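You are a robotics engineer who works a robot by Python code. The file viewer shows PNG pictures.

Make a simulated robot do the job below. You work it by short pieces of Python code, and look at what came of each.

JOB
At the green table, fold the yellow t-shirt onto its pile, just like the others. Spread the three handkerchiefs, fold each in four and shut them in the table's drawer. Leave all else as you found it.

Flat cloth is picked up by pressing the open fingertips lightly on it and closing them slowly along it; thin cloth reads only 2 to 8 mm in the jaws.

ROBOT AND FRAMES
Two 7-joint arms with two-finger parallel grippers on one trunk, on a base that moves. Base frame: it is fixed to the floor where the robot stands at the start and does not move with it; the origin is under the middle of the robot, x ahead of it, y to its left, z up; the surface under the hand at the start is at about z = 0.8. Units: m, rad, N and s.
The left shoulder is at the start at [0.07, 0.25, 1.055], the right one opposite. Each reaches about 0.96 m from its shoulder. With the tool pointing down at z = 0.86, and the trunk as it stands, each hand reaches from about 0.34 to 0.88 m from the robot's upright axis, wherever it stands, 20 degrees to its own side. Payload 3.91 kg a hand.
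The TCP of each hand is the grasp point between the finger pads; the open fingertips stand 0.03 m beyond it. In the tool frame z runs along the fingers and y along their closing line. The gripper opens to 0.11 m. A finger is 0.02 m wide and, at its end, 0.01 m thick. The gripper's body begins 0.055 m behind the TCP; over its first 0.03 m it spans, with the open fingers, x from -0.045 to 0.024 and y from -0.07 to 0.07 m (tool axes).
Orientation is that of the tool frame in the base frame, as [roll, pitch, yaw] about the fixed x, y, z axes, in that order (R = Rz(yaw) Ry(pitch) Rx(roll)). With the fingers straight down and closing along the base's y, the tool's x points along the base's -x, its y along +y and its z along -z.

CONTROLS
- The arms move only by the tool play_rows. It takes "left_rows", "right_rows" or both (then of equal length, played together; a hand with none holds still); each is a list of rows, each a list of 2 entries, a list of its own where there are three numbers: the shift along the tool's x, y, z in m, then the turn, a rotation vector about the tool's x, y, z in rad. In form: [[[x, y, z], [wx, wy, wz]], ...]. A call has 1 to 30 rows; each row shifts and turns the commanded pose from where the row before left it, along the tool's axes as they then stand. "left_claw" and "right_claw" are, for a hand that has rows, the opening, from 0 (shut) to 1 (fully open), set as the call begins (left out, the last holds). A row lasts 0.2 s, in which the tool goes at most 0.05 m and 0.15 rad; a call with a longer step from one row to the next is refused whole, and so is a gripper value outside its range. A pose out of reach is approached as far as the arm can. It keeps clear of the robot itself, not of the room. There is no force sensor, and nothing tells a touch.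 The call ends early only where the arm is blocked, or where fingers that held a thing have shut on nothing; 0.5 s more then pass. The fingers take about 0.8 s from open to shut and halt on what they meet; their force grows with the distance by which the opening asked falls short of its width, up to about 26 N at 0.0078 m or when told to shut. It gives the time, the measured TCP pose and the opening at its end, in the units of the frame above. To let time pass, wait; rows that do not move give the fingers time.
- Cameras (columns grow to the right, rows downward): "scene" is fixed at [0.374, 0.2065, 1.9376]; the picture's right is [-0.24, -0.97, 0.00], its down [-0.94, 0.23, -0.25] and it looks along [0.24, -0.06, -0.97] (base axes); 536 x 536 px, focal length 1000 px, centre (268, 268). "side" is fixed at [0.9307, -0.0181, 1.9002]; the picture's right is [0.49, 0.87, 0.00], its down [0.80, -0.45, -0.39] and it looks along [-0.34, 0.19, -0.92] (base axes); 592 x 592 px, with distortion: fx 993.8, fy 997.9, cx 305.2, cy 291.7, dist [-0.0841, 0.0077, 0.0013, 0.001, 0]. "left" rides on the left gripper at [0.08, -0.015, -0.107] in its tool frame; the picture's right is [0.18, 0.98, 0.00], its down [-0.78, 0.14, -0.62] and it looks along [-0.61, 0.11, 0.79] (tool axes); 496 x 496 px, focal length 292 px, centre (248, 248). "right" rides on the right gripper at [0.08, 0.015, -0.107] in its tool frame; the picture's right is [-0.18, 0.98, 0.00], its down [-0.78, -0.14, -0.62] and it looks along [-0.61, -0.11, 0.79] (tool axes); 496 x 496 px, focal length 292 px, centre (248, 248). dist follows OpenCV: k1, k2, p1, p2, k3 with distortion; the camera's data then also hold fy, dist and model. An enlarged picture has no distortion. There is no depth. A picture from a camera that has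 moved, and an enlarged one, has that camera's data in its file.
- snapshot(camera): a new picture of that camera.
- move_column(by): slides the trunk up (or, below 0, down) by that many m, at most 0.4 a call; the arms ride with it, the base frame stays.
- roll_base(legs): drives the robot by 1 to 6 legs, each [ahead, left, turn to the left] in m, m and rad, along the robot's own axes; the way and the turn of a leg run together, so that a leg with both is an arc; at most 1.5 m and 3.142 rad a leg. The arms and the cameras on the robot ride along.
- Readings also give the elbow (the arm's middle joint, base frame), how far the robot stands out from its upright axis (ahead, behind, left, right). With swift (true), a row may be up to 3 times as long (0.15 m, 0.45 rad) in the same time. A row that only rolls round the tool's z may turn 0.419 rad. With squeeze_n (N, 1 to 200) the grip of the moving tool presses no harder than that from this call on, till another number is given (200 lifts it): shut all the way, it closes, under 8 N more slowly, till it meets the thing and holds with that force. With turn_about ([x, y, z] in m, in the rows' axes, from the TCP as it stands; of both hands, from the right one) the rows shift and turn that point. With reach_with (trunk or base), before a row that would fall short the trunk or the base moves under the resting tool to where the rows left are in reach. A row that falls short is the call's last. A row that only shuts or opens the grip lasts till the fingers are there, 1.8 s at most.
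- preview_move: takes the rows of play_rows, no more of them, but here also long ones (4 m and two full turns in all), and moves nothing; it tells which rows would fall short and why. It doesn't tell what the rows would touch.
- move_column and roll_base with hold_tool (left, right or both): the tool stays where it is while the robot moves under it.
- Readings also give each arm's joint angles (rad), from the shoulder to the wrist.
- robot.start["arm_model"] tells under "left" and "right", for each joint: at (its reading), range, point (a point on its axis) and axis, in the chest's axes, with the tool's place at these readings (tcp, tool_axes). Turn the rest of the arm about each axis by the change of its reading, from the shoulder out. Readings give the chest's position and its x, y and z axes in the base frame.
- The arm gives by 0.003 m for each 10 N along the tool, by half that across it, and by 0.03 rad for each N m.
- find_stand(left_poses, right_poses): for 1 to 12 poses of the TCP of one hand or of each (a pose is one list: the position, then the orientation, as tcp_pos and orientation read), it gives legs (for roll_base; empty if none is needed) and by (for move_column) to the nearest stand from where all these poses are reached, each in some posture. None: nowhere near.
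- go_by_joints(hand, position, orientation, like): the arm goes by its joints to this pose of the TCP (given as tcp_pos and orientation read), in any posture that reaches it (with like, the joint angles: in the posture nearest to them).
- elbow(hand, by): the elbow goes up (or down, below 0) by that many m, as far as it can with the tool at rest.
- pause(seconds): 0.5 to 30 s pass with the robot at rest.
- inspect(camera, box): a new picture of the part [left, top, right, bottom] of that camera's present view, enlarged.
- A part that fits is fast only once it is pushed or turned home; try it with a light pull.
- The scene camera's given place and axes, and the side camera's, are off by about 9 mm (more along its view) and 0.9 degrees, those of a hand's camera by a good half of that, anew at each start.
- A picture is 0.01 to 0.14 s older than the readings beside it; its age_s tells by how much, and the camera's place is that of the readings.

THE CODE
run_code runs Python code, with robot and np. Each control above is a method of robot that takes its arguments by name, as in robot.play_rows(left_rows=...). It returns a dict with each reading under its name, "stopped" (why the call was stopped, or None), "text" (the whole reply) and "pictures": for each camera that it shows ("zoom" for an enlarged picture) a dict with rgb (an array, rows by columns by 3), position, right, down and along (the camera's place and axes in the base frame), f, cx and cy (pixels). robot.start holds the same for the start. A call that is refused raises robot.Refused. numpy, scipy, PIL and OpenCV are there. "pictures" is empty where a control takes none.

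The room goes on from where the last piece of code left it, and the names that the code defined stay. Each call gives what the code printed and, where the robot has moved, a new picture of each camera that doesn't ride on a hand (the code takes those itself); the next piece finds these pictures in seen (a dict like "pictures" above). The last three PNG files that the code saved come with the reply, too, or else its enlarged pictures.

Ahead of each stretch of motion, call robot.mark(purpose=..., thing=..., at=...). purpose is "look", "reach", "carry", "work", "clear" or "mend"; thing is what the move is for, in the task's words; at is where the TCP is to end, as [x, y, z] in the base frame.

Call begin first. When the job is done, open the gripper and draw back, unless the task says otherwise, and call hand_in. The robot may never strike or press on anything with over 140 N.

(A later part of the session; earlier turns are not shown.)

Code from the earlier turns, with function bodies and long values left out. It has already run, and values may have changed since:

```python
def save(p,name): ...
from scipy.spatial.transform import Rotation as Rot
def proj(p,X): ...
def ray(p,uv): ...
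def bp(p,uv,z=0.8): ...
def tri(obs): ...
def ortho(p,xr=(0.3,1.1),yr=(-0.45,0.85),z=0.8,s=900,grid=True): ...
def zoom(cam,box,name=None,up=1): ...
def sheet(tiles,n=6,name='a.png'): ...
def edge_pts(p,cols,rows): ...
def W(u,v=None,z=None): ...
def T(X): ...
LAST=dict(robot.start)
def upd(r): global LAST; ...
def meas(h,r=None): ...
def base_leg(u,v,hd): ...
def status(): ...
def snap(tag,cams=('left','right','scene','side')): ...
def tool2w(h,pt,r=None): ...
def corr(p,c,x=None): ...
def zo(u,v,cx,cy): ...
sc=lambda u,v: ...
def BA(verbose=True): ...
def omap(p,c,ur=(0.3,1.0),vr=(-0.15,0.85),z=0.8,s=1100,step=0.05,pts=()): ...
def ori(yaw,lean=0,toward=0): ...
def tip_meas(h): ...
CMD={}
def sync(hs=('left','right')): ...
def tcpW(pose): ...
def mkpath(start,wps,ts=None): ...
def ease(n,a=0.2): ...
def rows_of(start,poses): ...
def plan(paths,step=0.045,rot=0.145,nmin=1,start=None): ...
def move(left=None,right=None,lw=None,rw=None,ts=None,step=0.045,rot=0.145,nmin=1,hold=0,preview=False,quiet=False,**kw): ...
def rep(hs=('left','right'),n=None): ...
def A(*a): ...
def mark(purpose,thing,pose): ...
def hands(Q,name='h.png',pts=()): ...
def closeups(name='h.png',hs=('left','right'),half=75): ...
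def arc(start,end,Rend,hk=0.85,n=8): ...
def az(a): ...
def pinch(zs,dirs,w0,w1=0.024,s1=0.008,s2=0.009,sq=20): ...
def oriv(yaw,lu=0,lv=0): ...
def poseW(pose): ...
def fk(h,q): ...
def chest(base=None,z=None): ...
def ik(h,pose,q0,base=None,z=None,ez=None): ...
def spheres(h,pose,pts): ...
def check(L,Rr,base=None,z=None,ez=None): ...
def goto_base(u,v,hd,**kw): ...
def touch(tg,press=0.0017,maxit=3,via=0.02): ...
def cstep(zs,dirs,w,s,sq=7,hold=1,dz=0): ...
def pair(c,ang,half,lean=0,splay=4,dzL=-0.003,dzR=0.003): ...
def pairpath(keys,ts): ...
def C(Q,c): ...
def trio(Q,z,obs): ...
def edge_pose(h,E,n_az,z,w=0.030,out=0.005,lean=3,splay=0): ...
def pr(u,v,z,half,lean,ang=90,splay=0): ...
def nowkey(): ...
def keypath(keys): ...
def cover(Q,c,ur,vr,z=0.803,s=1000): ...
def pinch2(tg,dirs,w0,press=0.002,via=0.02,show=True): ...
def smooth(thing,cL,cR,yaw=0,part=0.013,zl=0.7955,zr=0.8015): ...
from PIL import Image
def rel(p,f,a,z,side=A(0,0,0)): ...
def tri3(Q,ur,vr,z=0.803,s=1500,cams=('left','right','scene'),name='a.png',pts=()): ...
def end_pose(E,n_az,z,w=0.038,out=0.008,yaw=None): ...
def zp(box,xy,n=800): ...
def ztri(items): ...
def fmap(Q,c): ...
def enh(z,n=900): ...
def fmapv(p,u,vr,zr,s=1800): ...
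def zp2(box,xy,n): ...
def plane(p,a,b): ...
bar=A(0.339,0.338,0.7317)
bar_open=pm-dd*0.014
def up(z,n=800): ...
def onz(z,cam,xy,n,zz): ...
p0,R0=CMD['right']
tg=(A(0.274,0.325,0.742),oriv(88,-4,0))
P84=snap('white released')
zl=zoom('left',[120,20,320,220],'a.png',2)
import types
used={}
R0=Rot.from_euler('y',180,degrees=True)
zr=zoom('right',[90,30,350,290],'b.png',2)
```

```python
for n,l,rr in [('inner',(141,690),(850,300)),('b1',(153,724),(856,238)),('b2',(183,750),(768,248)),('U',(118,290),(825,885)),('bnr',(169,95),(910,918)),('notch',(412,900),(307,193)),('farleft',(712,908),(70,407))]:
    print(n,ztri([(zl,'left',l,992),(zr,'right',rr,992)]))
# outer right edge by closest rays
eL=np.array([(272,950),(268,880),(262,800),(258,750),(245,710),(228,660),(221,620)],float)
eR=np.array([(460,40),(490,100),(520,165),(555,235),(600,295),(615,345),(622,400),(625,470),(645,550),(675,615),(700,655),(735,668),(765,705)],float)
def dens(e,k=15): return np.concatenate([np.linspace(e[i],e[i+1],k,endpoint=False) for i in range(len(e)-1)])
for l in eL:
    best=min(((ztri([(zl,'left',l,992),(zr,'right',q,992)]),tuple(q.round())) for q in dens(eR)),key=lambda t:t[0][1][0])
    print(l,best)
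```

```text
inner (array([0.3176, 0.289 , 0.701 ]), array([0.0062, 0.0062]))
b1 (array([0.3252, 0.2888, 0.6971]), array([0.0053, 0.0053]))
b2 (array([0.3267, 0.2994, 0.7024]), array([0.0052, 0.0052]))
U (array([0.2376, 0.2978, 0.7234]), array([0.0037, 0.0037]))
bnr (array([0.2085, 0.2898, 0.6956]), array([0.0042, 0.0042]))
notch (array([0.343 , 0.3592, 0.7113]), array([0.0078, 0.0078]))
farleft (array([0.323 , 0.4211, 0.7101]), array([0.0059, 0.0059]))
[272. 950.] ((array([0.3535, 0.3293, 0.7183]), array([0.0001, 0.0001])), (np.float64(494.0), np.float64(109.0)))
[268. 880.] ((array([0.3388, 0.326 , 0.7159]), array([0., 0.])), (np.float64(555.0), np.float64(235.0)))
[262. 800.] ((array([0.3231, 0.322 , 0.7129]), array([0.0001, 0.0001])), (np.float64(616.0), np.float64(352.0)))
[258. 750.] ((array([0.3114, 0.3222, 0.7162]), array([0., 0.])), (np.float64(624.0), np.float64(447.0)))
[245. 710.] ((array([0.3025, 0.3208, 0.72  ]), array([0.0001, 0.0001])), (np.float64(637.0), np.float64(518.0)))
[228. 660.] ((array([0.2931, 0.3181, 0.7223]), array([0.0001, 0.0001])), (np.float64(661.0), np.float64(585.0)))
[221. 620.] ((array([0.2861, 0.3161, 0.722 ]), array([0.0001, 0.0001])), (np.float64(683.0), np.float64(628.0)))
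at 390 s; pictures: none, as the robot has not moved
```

```python
Rg=oriv(174,-6,-30)
g=(A(0.297,0.324,0.716),Rg)
mark('mend','white handkerchief',g)
r=move(right=[(A(0.292,0.318,0.738),oriv(174,-6,-27)),(A(0.297,0.319,0.722),Rg),g],rw=0.024,step=0.012,squeeze_n=200)
P85=snap('white straddle'); hands(P85,'h.png')
zr=zoom('right',[120,80,380,340],'b.png',2)
```

```text
right tip [0.2964 0.3249 0.7164] err mm [-0.6  0.9  0.4] rot [ 0.1 -0.  -0.2] w 0.0237 q [ 1.7   0.54 -2.22  2.31  0.83 -0.62 -0.93]
rows 7 t 392.2 chest z 1.0579
at 392 s; pictures: scene, side, h.png, b.png
```

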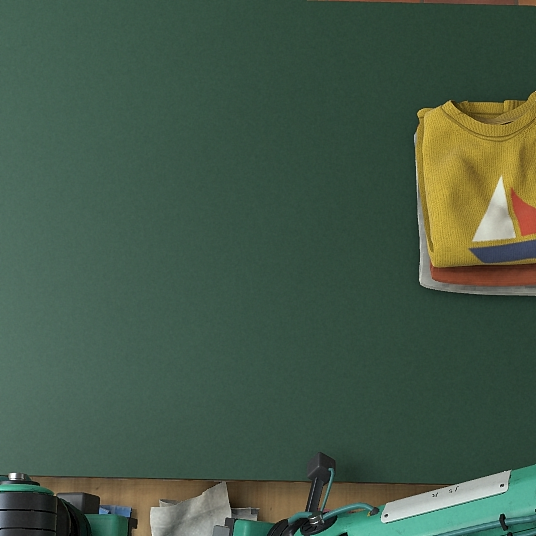

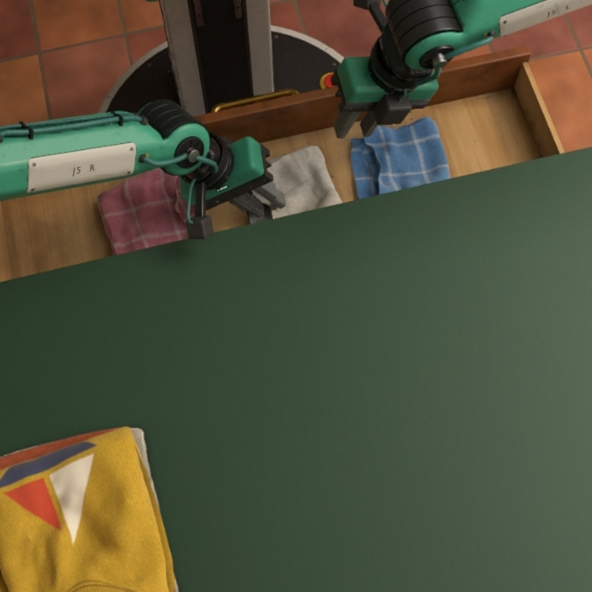

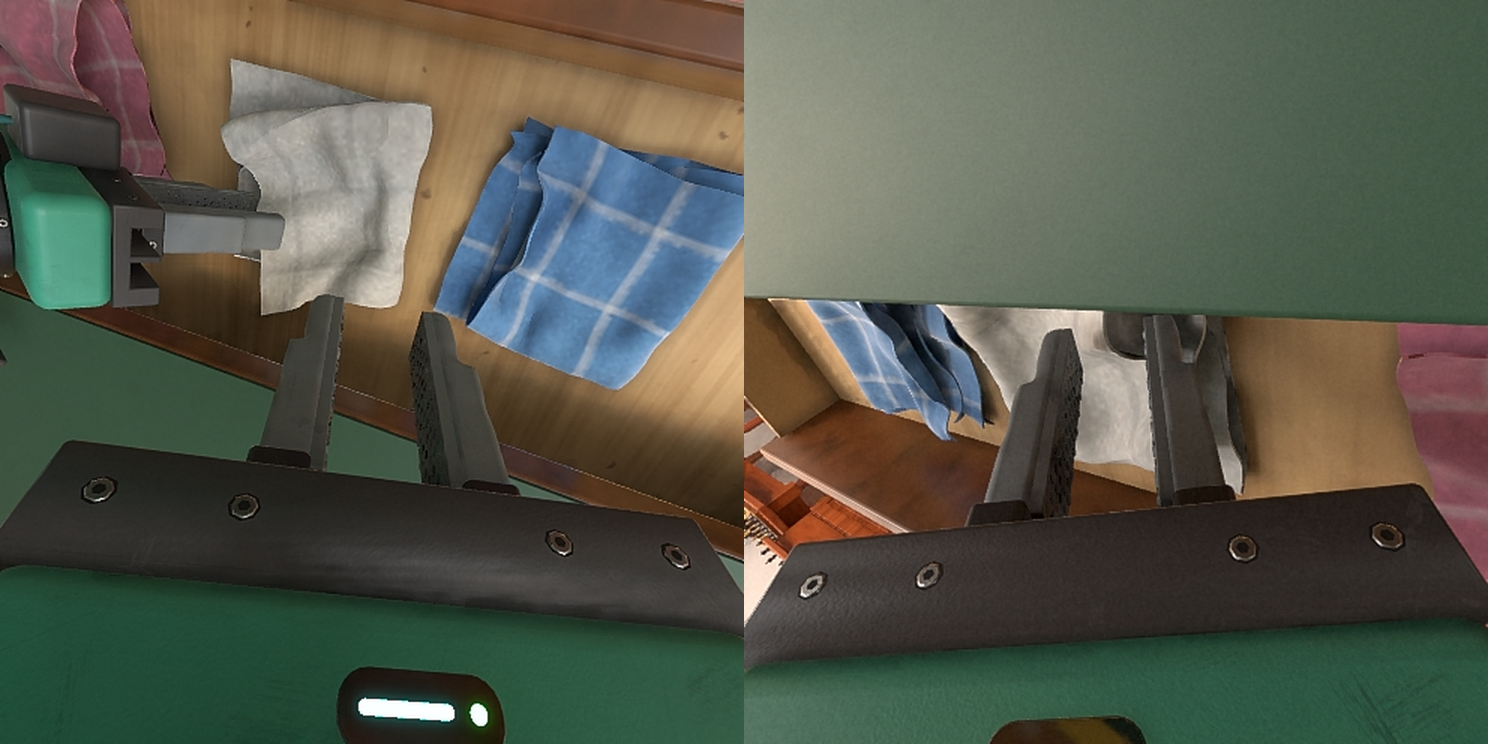

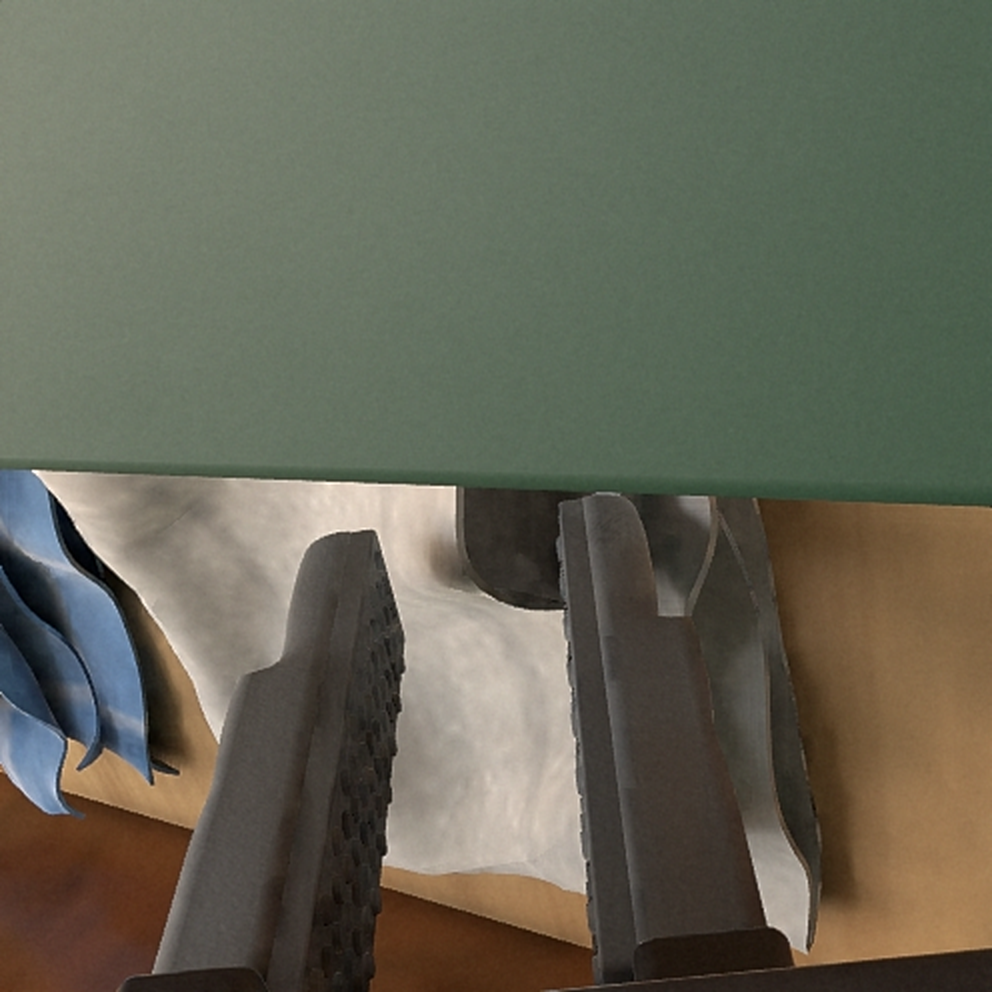

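```python
zl=zoom('left',[120,80,240,200],'a.png',2)
p,R=tip_meas('right')
for s in(-1,1):
    for sx in (-1,1):
        q=p+R.apply([sx*0.01,s*0.012,0]); print(s,sx,q.round(4),(proj(corr(zl,'left'),W(q))*2).round(),(proj(corr(zr,'right'),W(q))*2).round())
zd=zoom('side',[230,150,330,250],'c.png',1.6)
```

```text
-1 -1 [0.2874 0.3364 0.722 ] [528. 598.] [413. 647.]
-1 1 [0.3073 0.334  0.723 ] [493. 763.] [383. 533.]
1 -1 [0.2855 0.3158 0.7098] [422. 514.] [574. 626.]
1 1 [0.3054 0.3134 0.7108] [391. 676.] [557. 509.]
at 392 s; pictures: a.png, c.png
```

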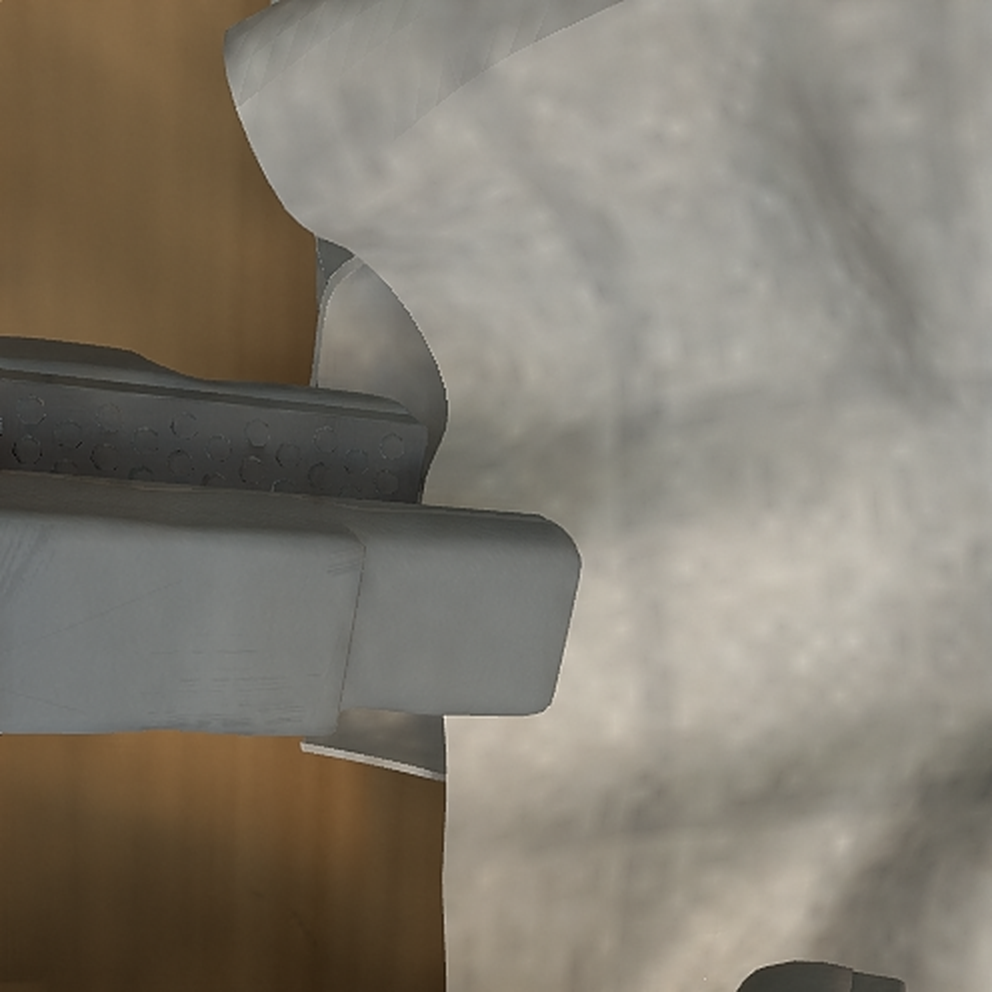

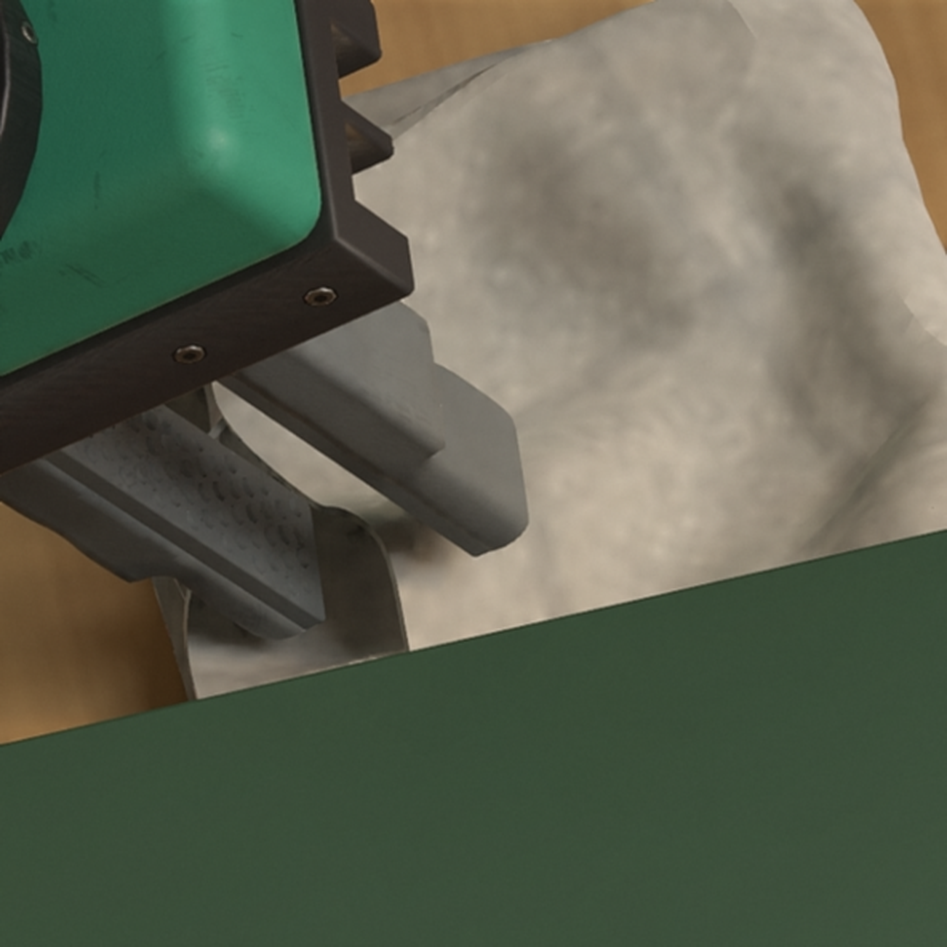

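```python
g=(A(0.299,0.3335,0.7115),oriv(174,-6,-32))
mark('mend','white handkerchief',g)
r=move(right=[g],step=0.005,quiet=True)
za=zoom('side',[230,150,330,250]); zb=zoom('right',[120,80,380,340])
r=move(right=[g],rw=0.0,nmin=1,hold=2,squeeze_n=20)
zc=zoom('side',[230,150,330,250]); zd=zoom('right',[120,80,380,340]); zl=zoom('left',[120,20,320,220],'a.png',2)
sheet([Image.fromarray(z['rgb']).resize((600,600),Image.LANCZOS) for z in(za,zb,zc,zd)],2,'b.png')
```

```text
right tip [0.2981 0.3344 0.7122] err mm [-0.9  0.9  0.7] rot [ 0.1  0.1 -0.3] w 0.0023 q [ 1.66  0.54 -2.21  2.3   0.79 -0.6  -0.92]
rows 3 t 394.8 chest z 1.0579
at 395 s; pictures: scene, side, a.png, b.png
```

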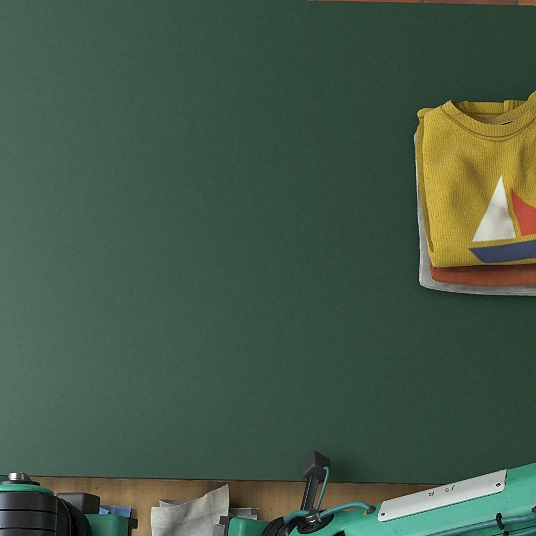

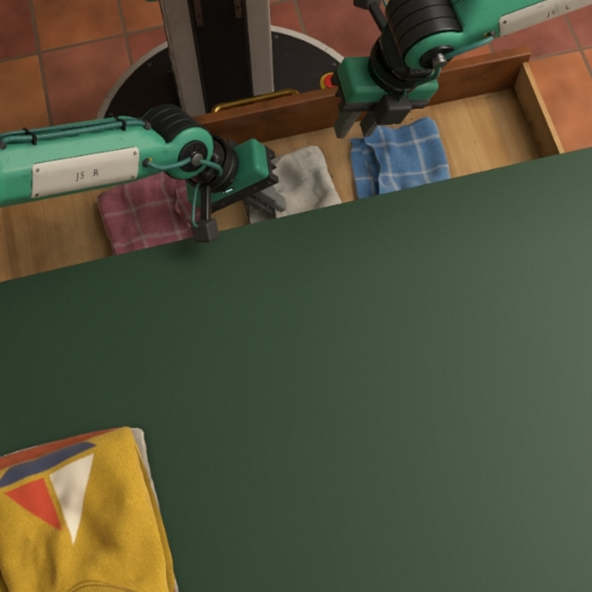

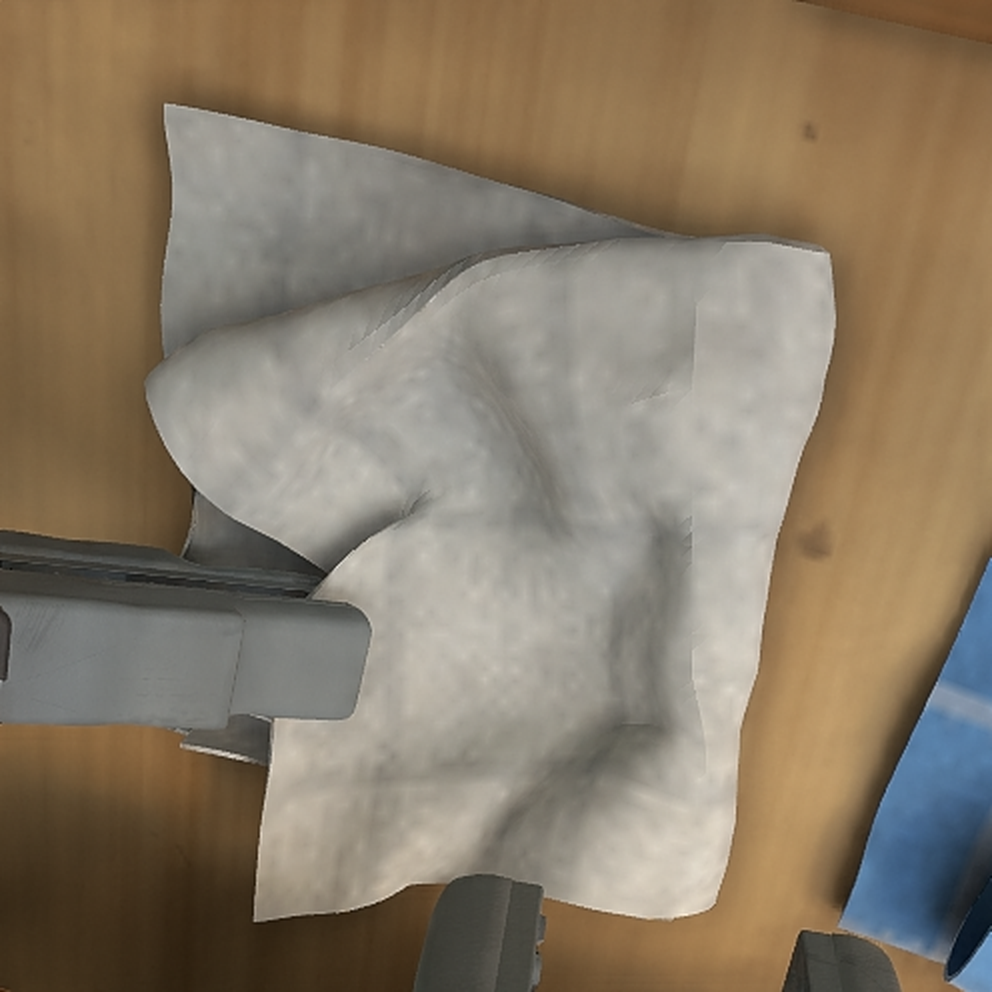

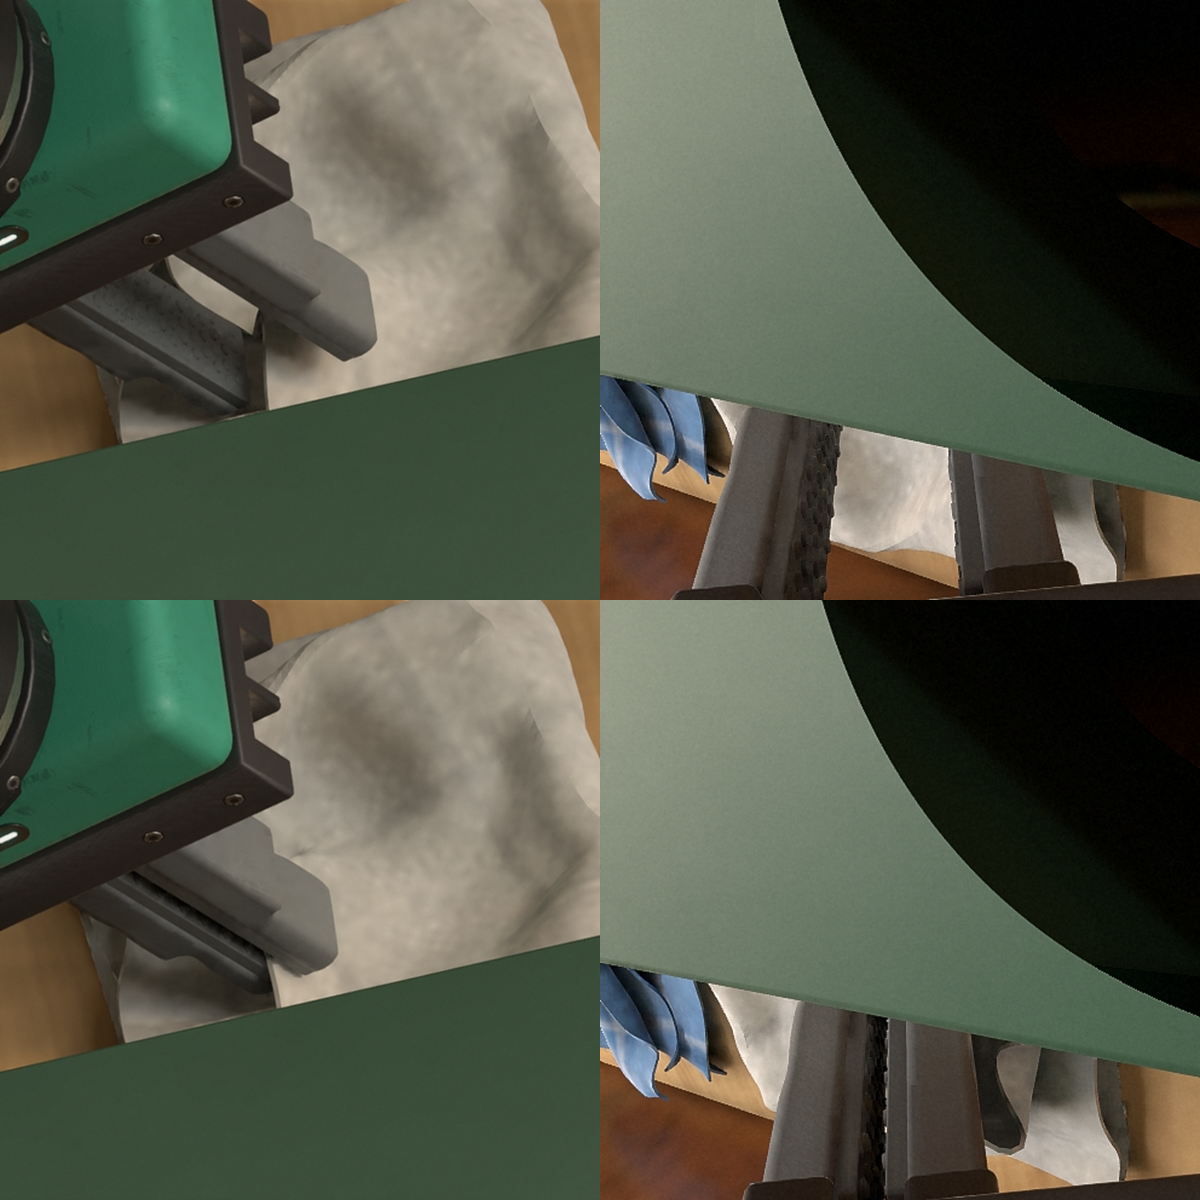

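```python
g=(A(0.273,0.307,0.714),oriv(168,-5,-27))
mark('mend','white handkerchief',g)
r=move(right=[(A(0.287,0.322,0.717),oriv(171,-6,-29)),g],step=0.008)
zl=zoom('left',[120,20,320,220],'a.png',2); zr=zoom('right',[90,30,390,330],'b.png',2)
```

```text
right tip [0.2724 0.307  0.7146] err mm [-0.6 -0.   0.6] rot [-0.  -0.3 -0.2] w 0.0023 q [ 1.68  0.56 -2.22  2.38  0.83 -0.71 -0.83]
rows 6 t 396.3 chest z 1.0579
at 396 s; pictures: scene, side, a.png, b.png
```

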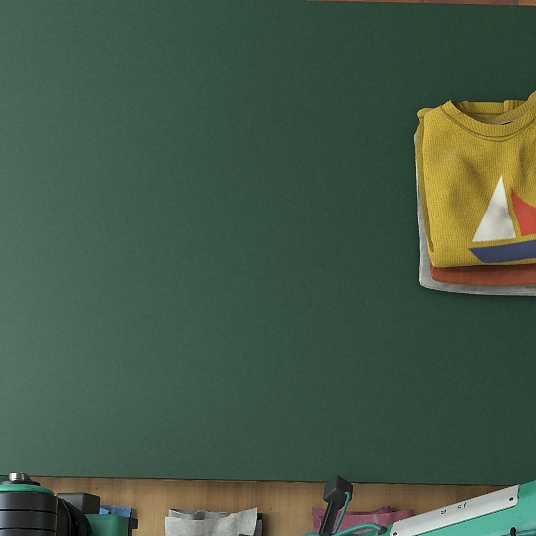

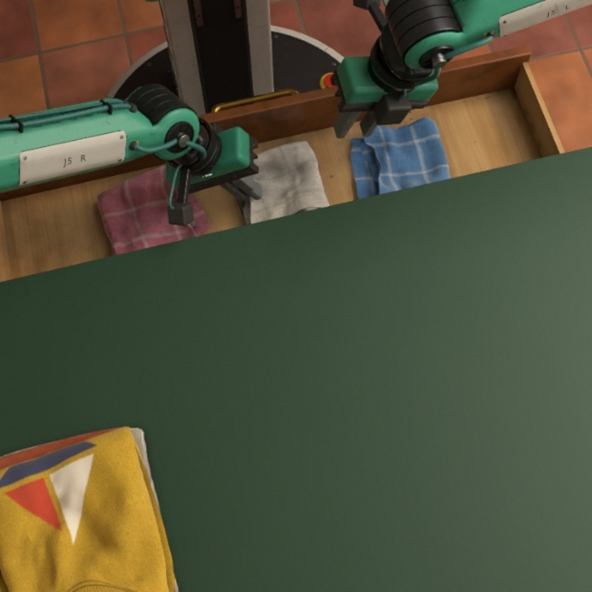

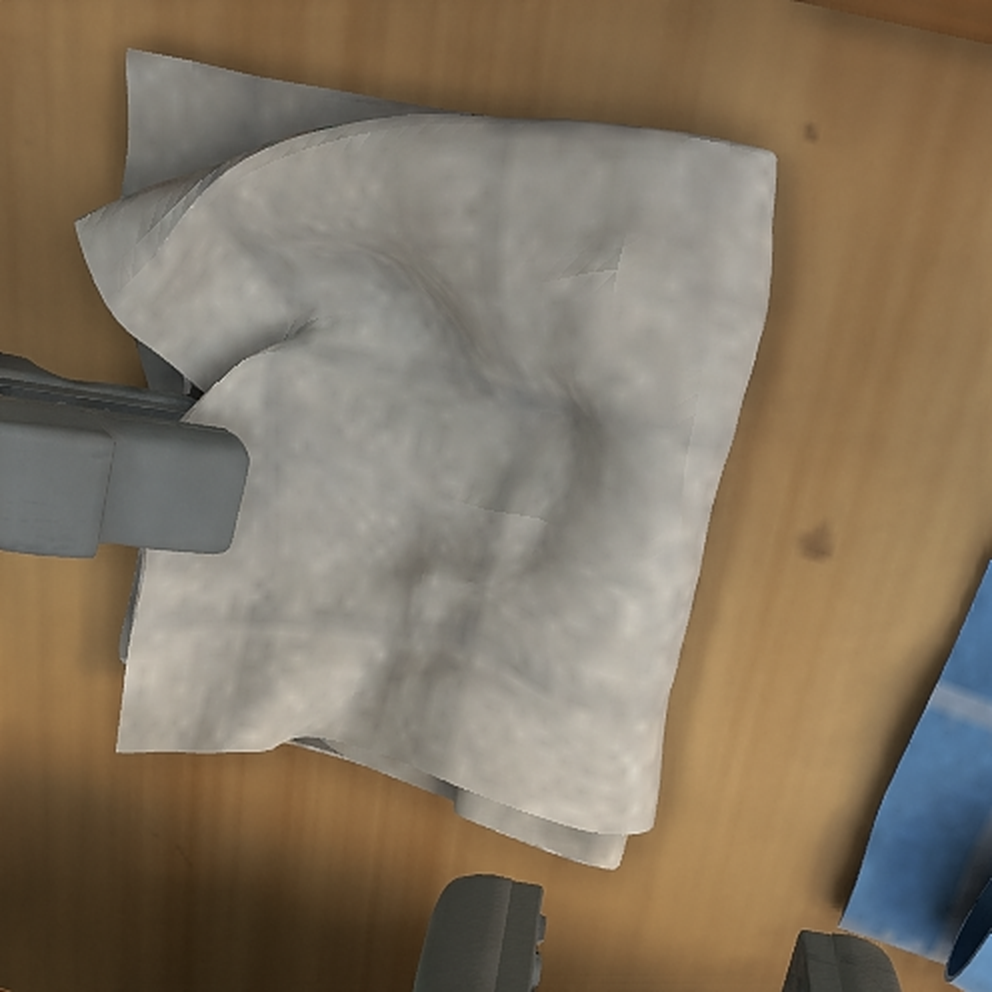

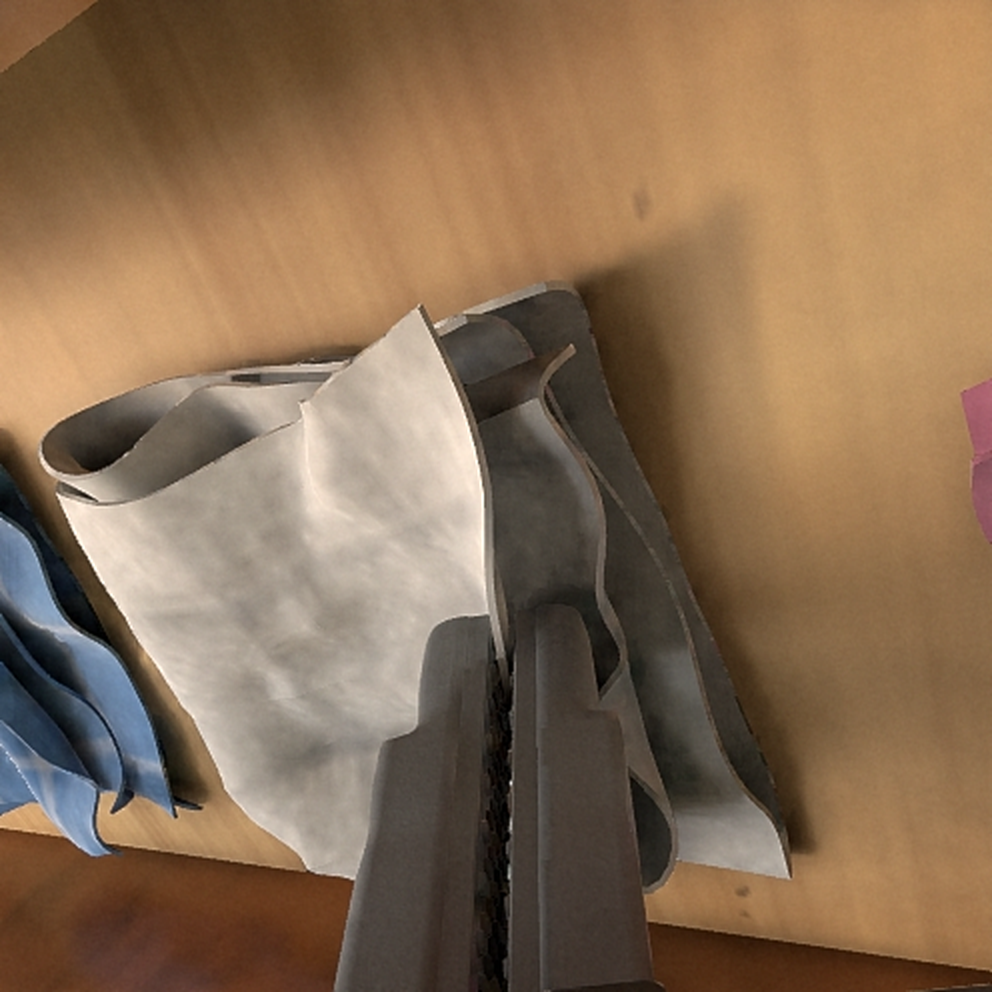

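```python
pa,Ra=CMD['right']
g=(A(0.265,0.275,0.835),oriv(135,-3,-8))
mark('clear','white handkerchief',g)
r=move(right=[(pa+A(0,-0.001,0.001),Ra)],rw=0.012,nmin=3,squeeze_n=200,quiet=True)
r=move(right=[(pa+A(0,-0.012,0.008),Ra),(pa+A(0,-0.026,0.03),oriv(166,-5,-24)),(A(0.268,0.275,0.79),oriv(152,-4,-15)),g],step=0.022)
P86=snap('after white'); hands(P86,'h.png')
t1=omap(P86['side'],'side',ur=(0.15,0.38),vr=(0.05,0.65),z=0.70,s=1800)
t2=omap(P86['left'],'left',ur=(0.15,0.38),vr=(0.05,0.65),z=0.70,s=1800)
t3=omap(P86['right'],'right',ur=(0.15,0.38),vr=(0.05,0.65),z=0.70,s=1800)
sheet([t1,t2,t3],1,'a.png')
```

```text
right tip [0.2643 0.2749 0.8354] err mm [-0.7 -0.1  0.4] rot [ 0.2  0.1 -0.1] w 0.0124 q [ 2.06  0.49 -2.06  2.43  1.59 -0.97 -0.5 ]
rows 10 t 399.9 chest z 1.0575
at 400 s; pictures: scene, side, h.png, a.png
```

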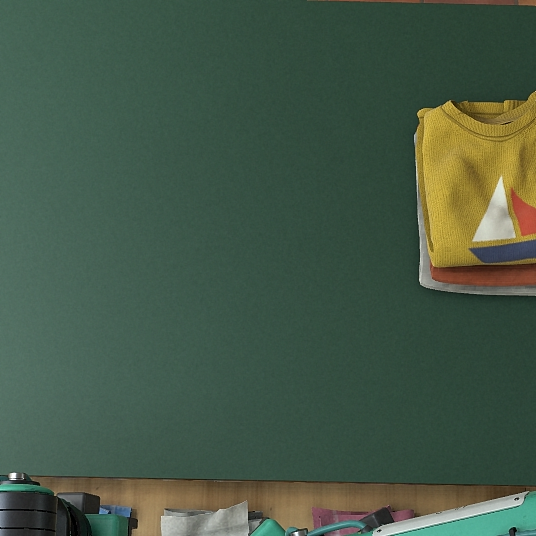

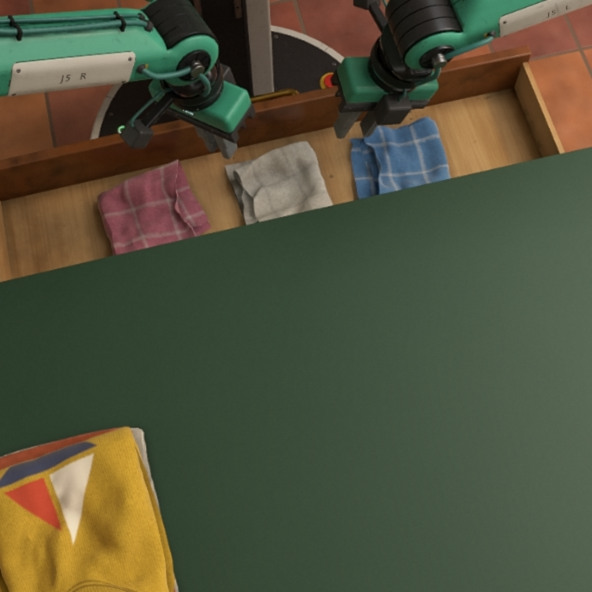

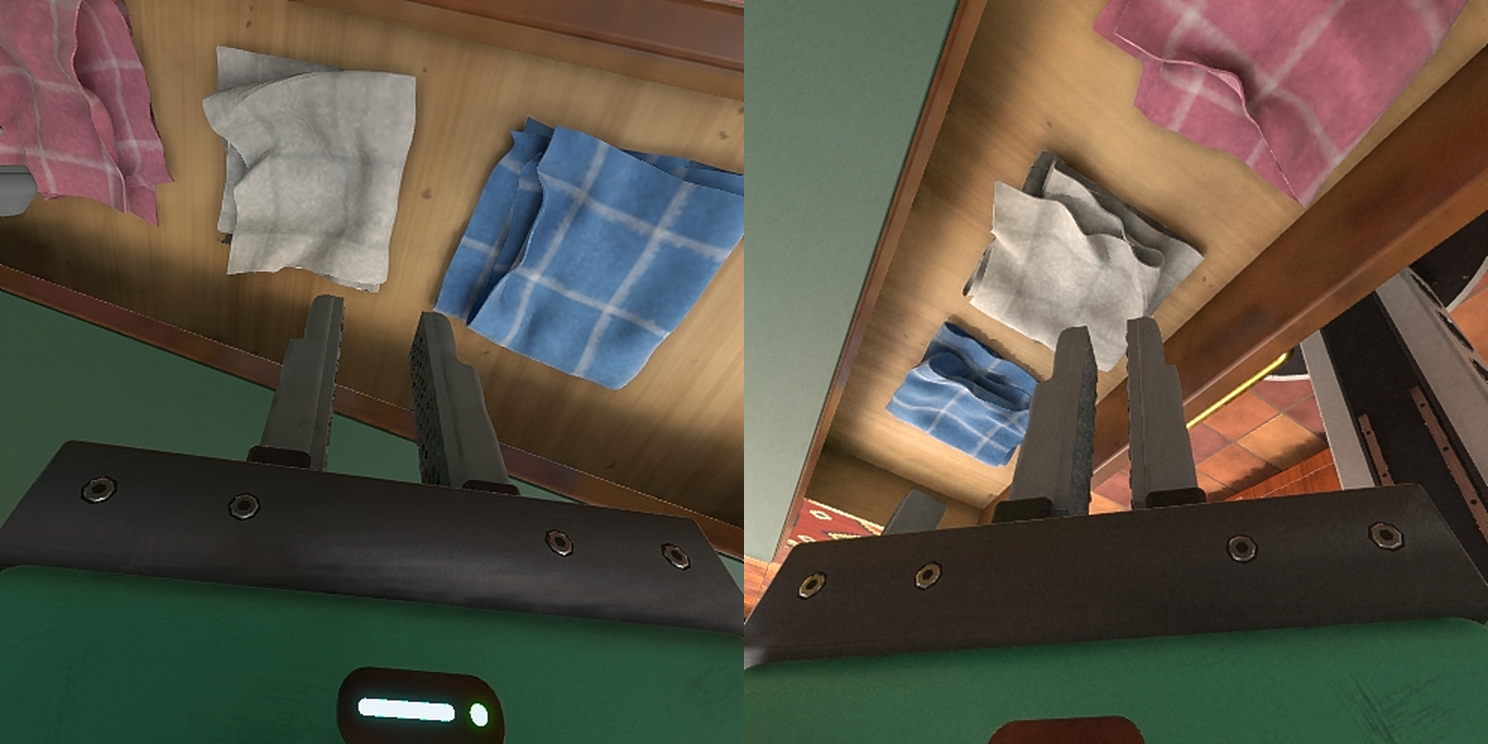

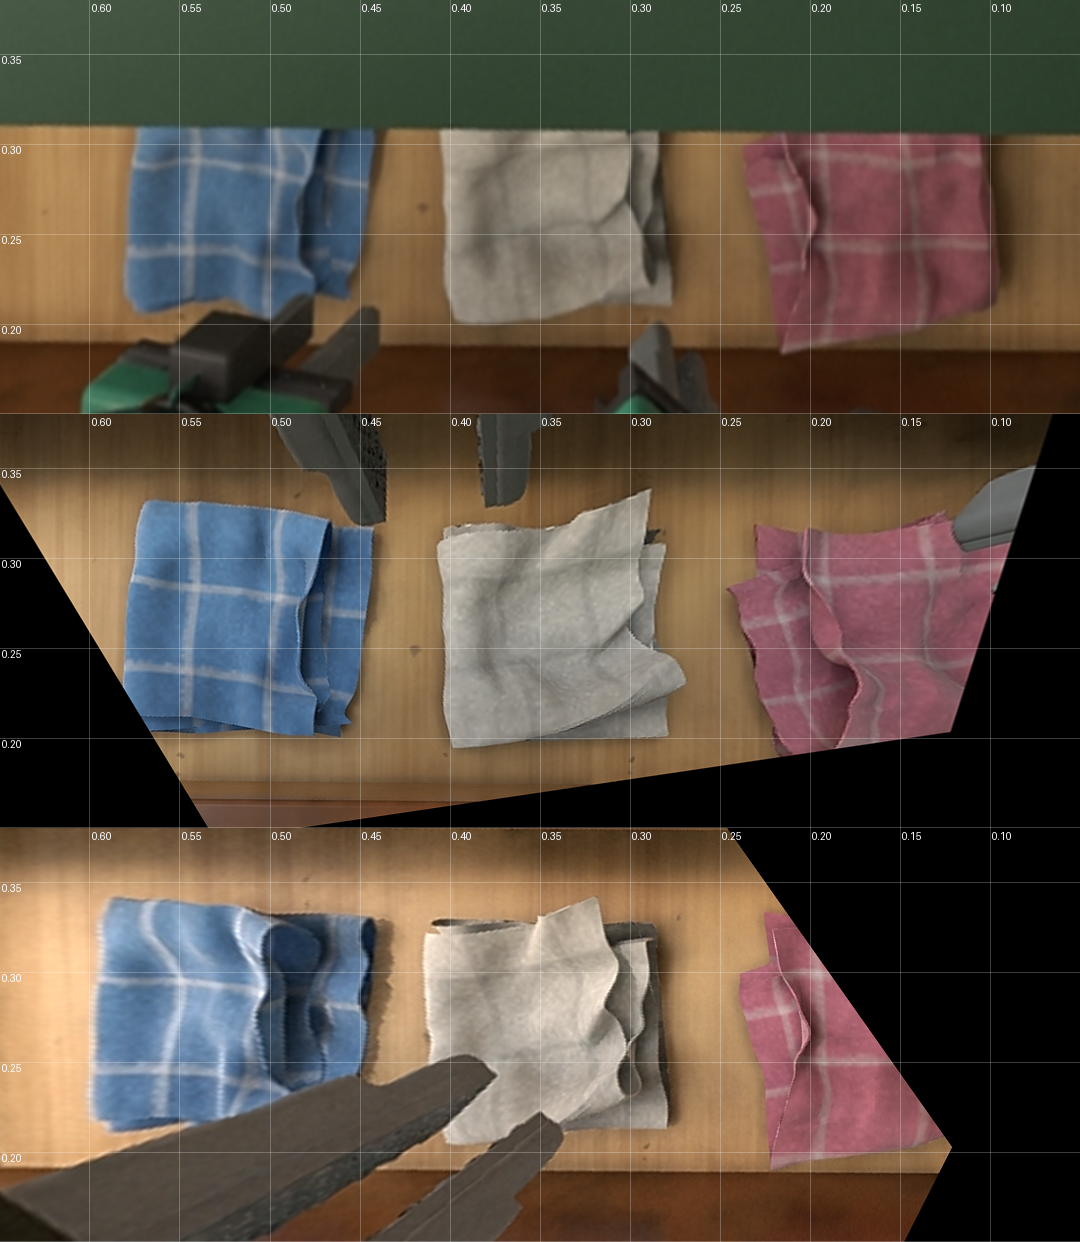

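```python
print(bar,bar_open)
Rh=oriv(89.6,-45,0.3); dd=Rh.apply([0,0,1])
gh=(np.array(bar_open)+0.014*dd,Rh)
mark('reach',"table's drawer",gh)
r=goto_base(-0.274,0.34,0)
Lw=[(A(0.09,0.52,0.865),oriv(0,2,10)),(A(0.10,0.60,0.90),oriv(0,0,5))]
Rw=[(A(0.092,0.305,0.80),oriv(105,-18,-3)),(A(0.112,0.338,0.757),oriv(89.6,-38,0.3))]
r=move(left=Lw,right=Rw,preview=True)
```

```text
[0.339  0.338  0.7317] [0.1304532  0.34071993 0.73050348]
left uvz [0.0869 0.4425 0.8633] x [-1.    0.02  0.09] z [-0.09 -0.31 -0.95] w 0.0256 q [1.848, 0.798, -1.916, 2.398, 1.7, -1.019, 1.524] elb [0.08 0.86 1.13]
right uvz [0.072  0.2686 0.8653] x [ 0.71 -0.7  -0.06] z [ 0.05  0.14 -0.99] w 0.0124 q [2.065, 0.49, -2.054, 2.433, 1.59, -0.972, -0.494] elb [ 0.12 -0.08  1.22]
base [-0.275  0.335] 0.1 chest z 1.0574 t 401.9 stopped None
8 rows: every row is in reach
at 402 s; pictures: scene, side
```

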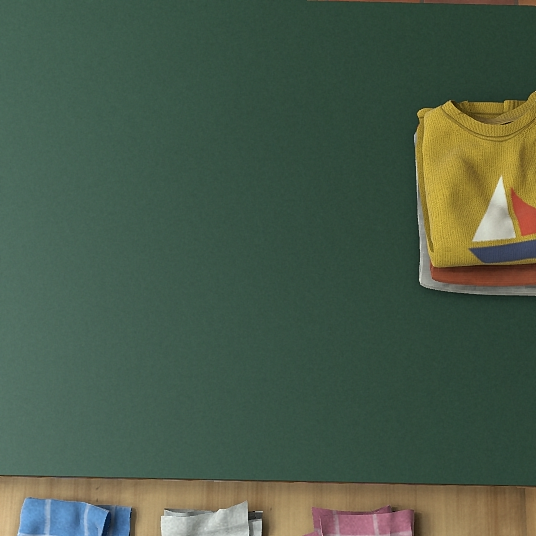

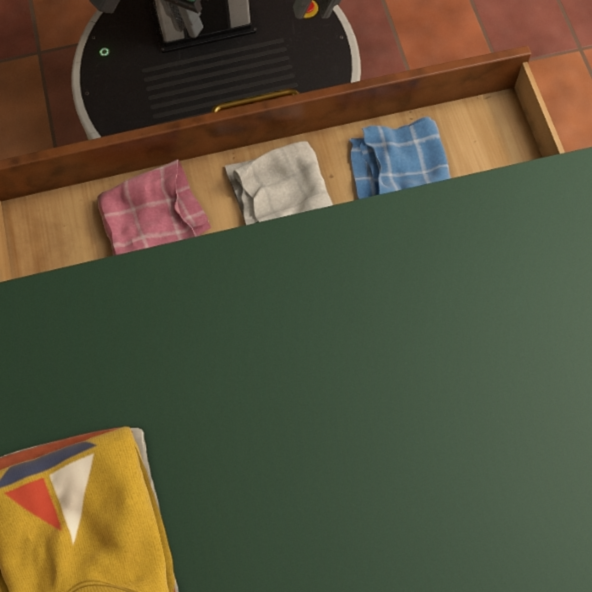

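```python
mark('reach',"table's drawer",gh)
r=move(left=Lw,right=Rw,lw=0.06,rw=0.028,step=0.04,squeeze_n=200)
P87=snap('handle approach')
pts=[tuple(bar_open+A(0,s,0)) for s in(-0.04,0,0.04)]
hands(P87,'h.png',pts=pts)
```

```text
left tip [0.0995 0.5998 0.8993] err mm [-0.5 -0.2 -0.7] rot [-0.  -0.1 -0.1] w 0.0596 q [ 2.1   1.2  -1.93  2.42  1.83 -1.44  1.18]
right tip [0.1125 0.338  0.7569] err mm [ 0.5 -0.  -0.1] rot [-0.1 -0.2 -0.1] w 0.0283 q [ 1.82 -0.04 -2.17  2.35  0.88 -1.5   0.99]
rows 8 t 404.5 chest z 1.0572
at 405 s; pictures: scene, side, h.png
```

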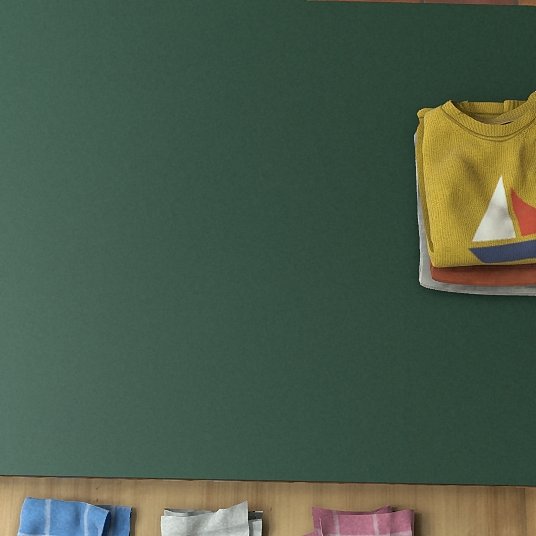

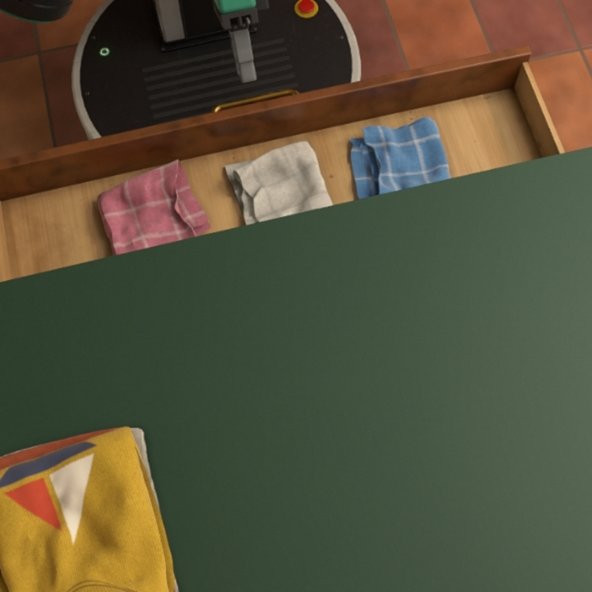

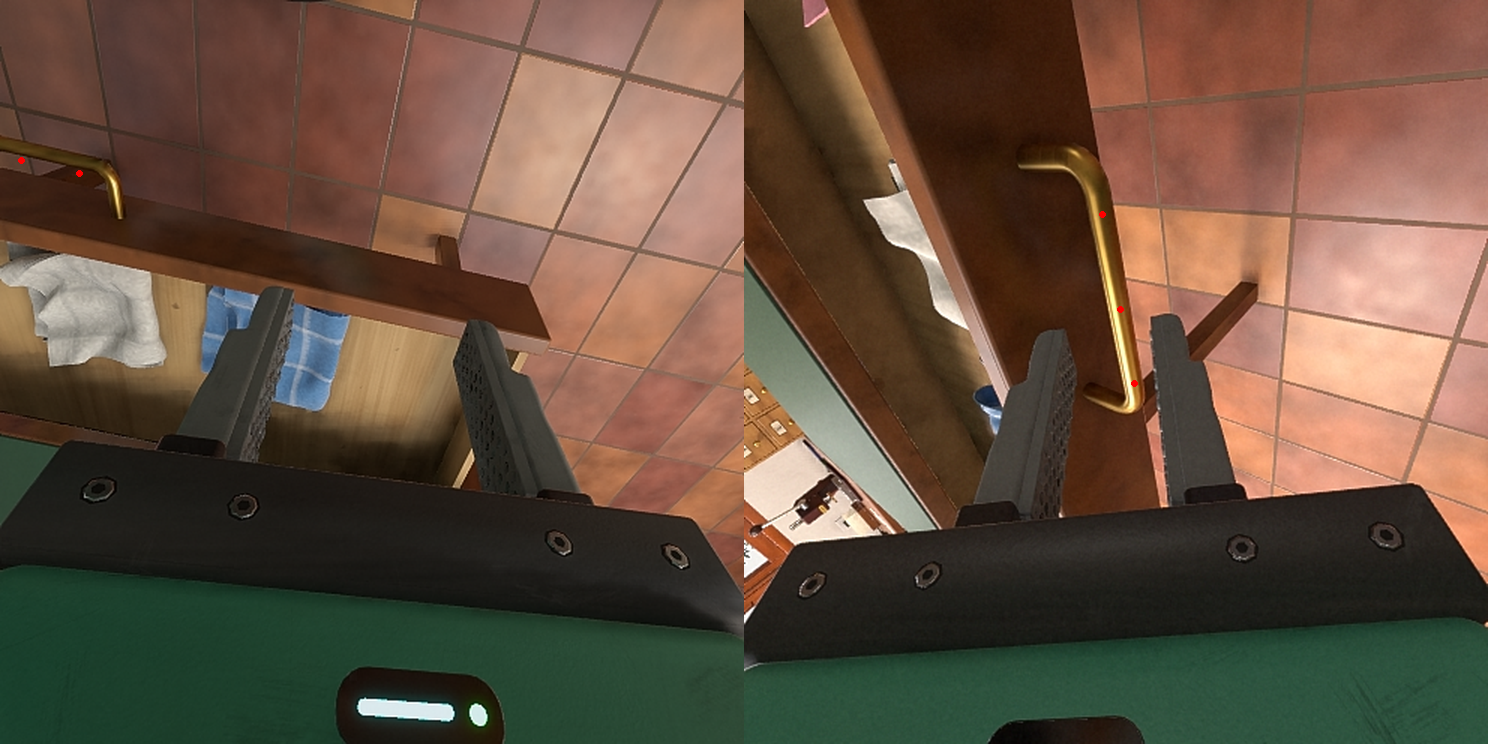

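```python
r=move(right=[(gh[0]-0.02*dd,oriv(89.6,-43,0.3)),gh],step=0.018,quiet=True)
r=move(right=[gh],rw=0.0,nmin=1,squeeze_n=200)
w=LAST['right_grip_width']; print('grip',w)
if 0.006<w<0.014 and not r['stopped']:
    shut=np.array(bar)+0.014*dd
    mark('work',"table's drawer",(shut,Rh))
    end=shut+A(-0.004,0,0)
    def f(s):
        k=0.5-0.5*np.cos(np.pi*s); k=0.6*k+0.4*s
        return (gh[0]+(end-gh[0])*k,Rh)
    r=move(right=f,step=0.02,nmin=16)
zs=zoom('scene',[150,440,290,536],'a.png',1.3)
P88=snap('drawer nearly shut'); hands(P88,'h.png')
```

```text
right tip [0.1414 0.3397 0.7201] err mm [ 1.1 -1.  -0.5] rot [-0.2  0.2  0.1] w 0.0099 q [ 1.75 -0.1  -2.3   2.27  0.71 -1.55  1.04]
rows 1 t 406.2 chest z 1.0572
grip 0.0099
right tip [0.3391 0.3358 0.721 ] err mm [-5.8 -2.1 -0.8] rot [-0.7  0.9  0.1] w 0.0099 q [ 1.7   0.16 -2.21  1.85  0.69 -1.2   0.52]
rows 16 t 409.8 chest z 1.0573
at 410 s; pictures: scene, side, a.png, h.png
```

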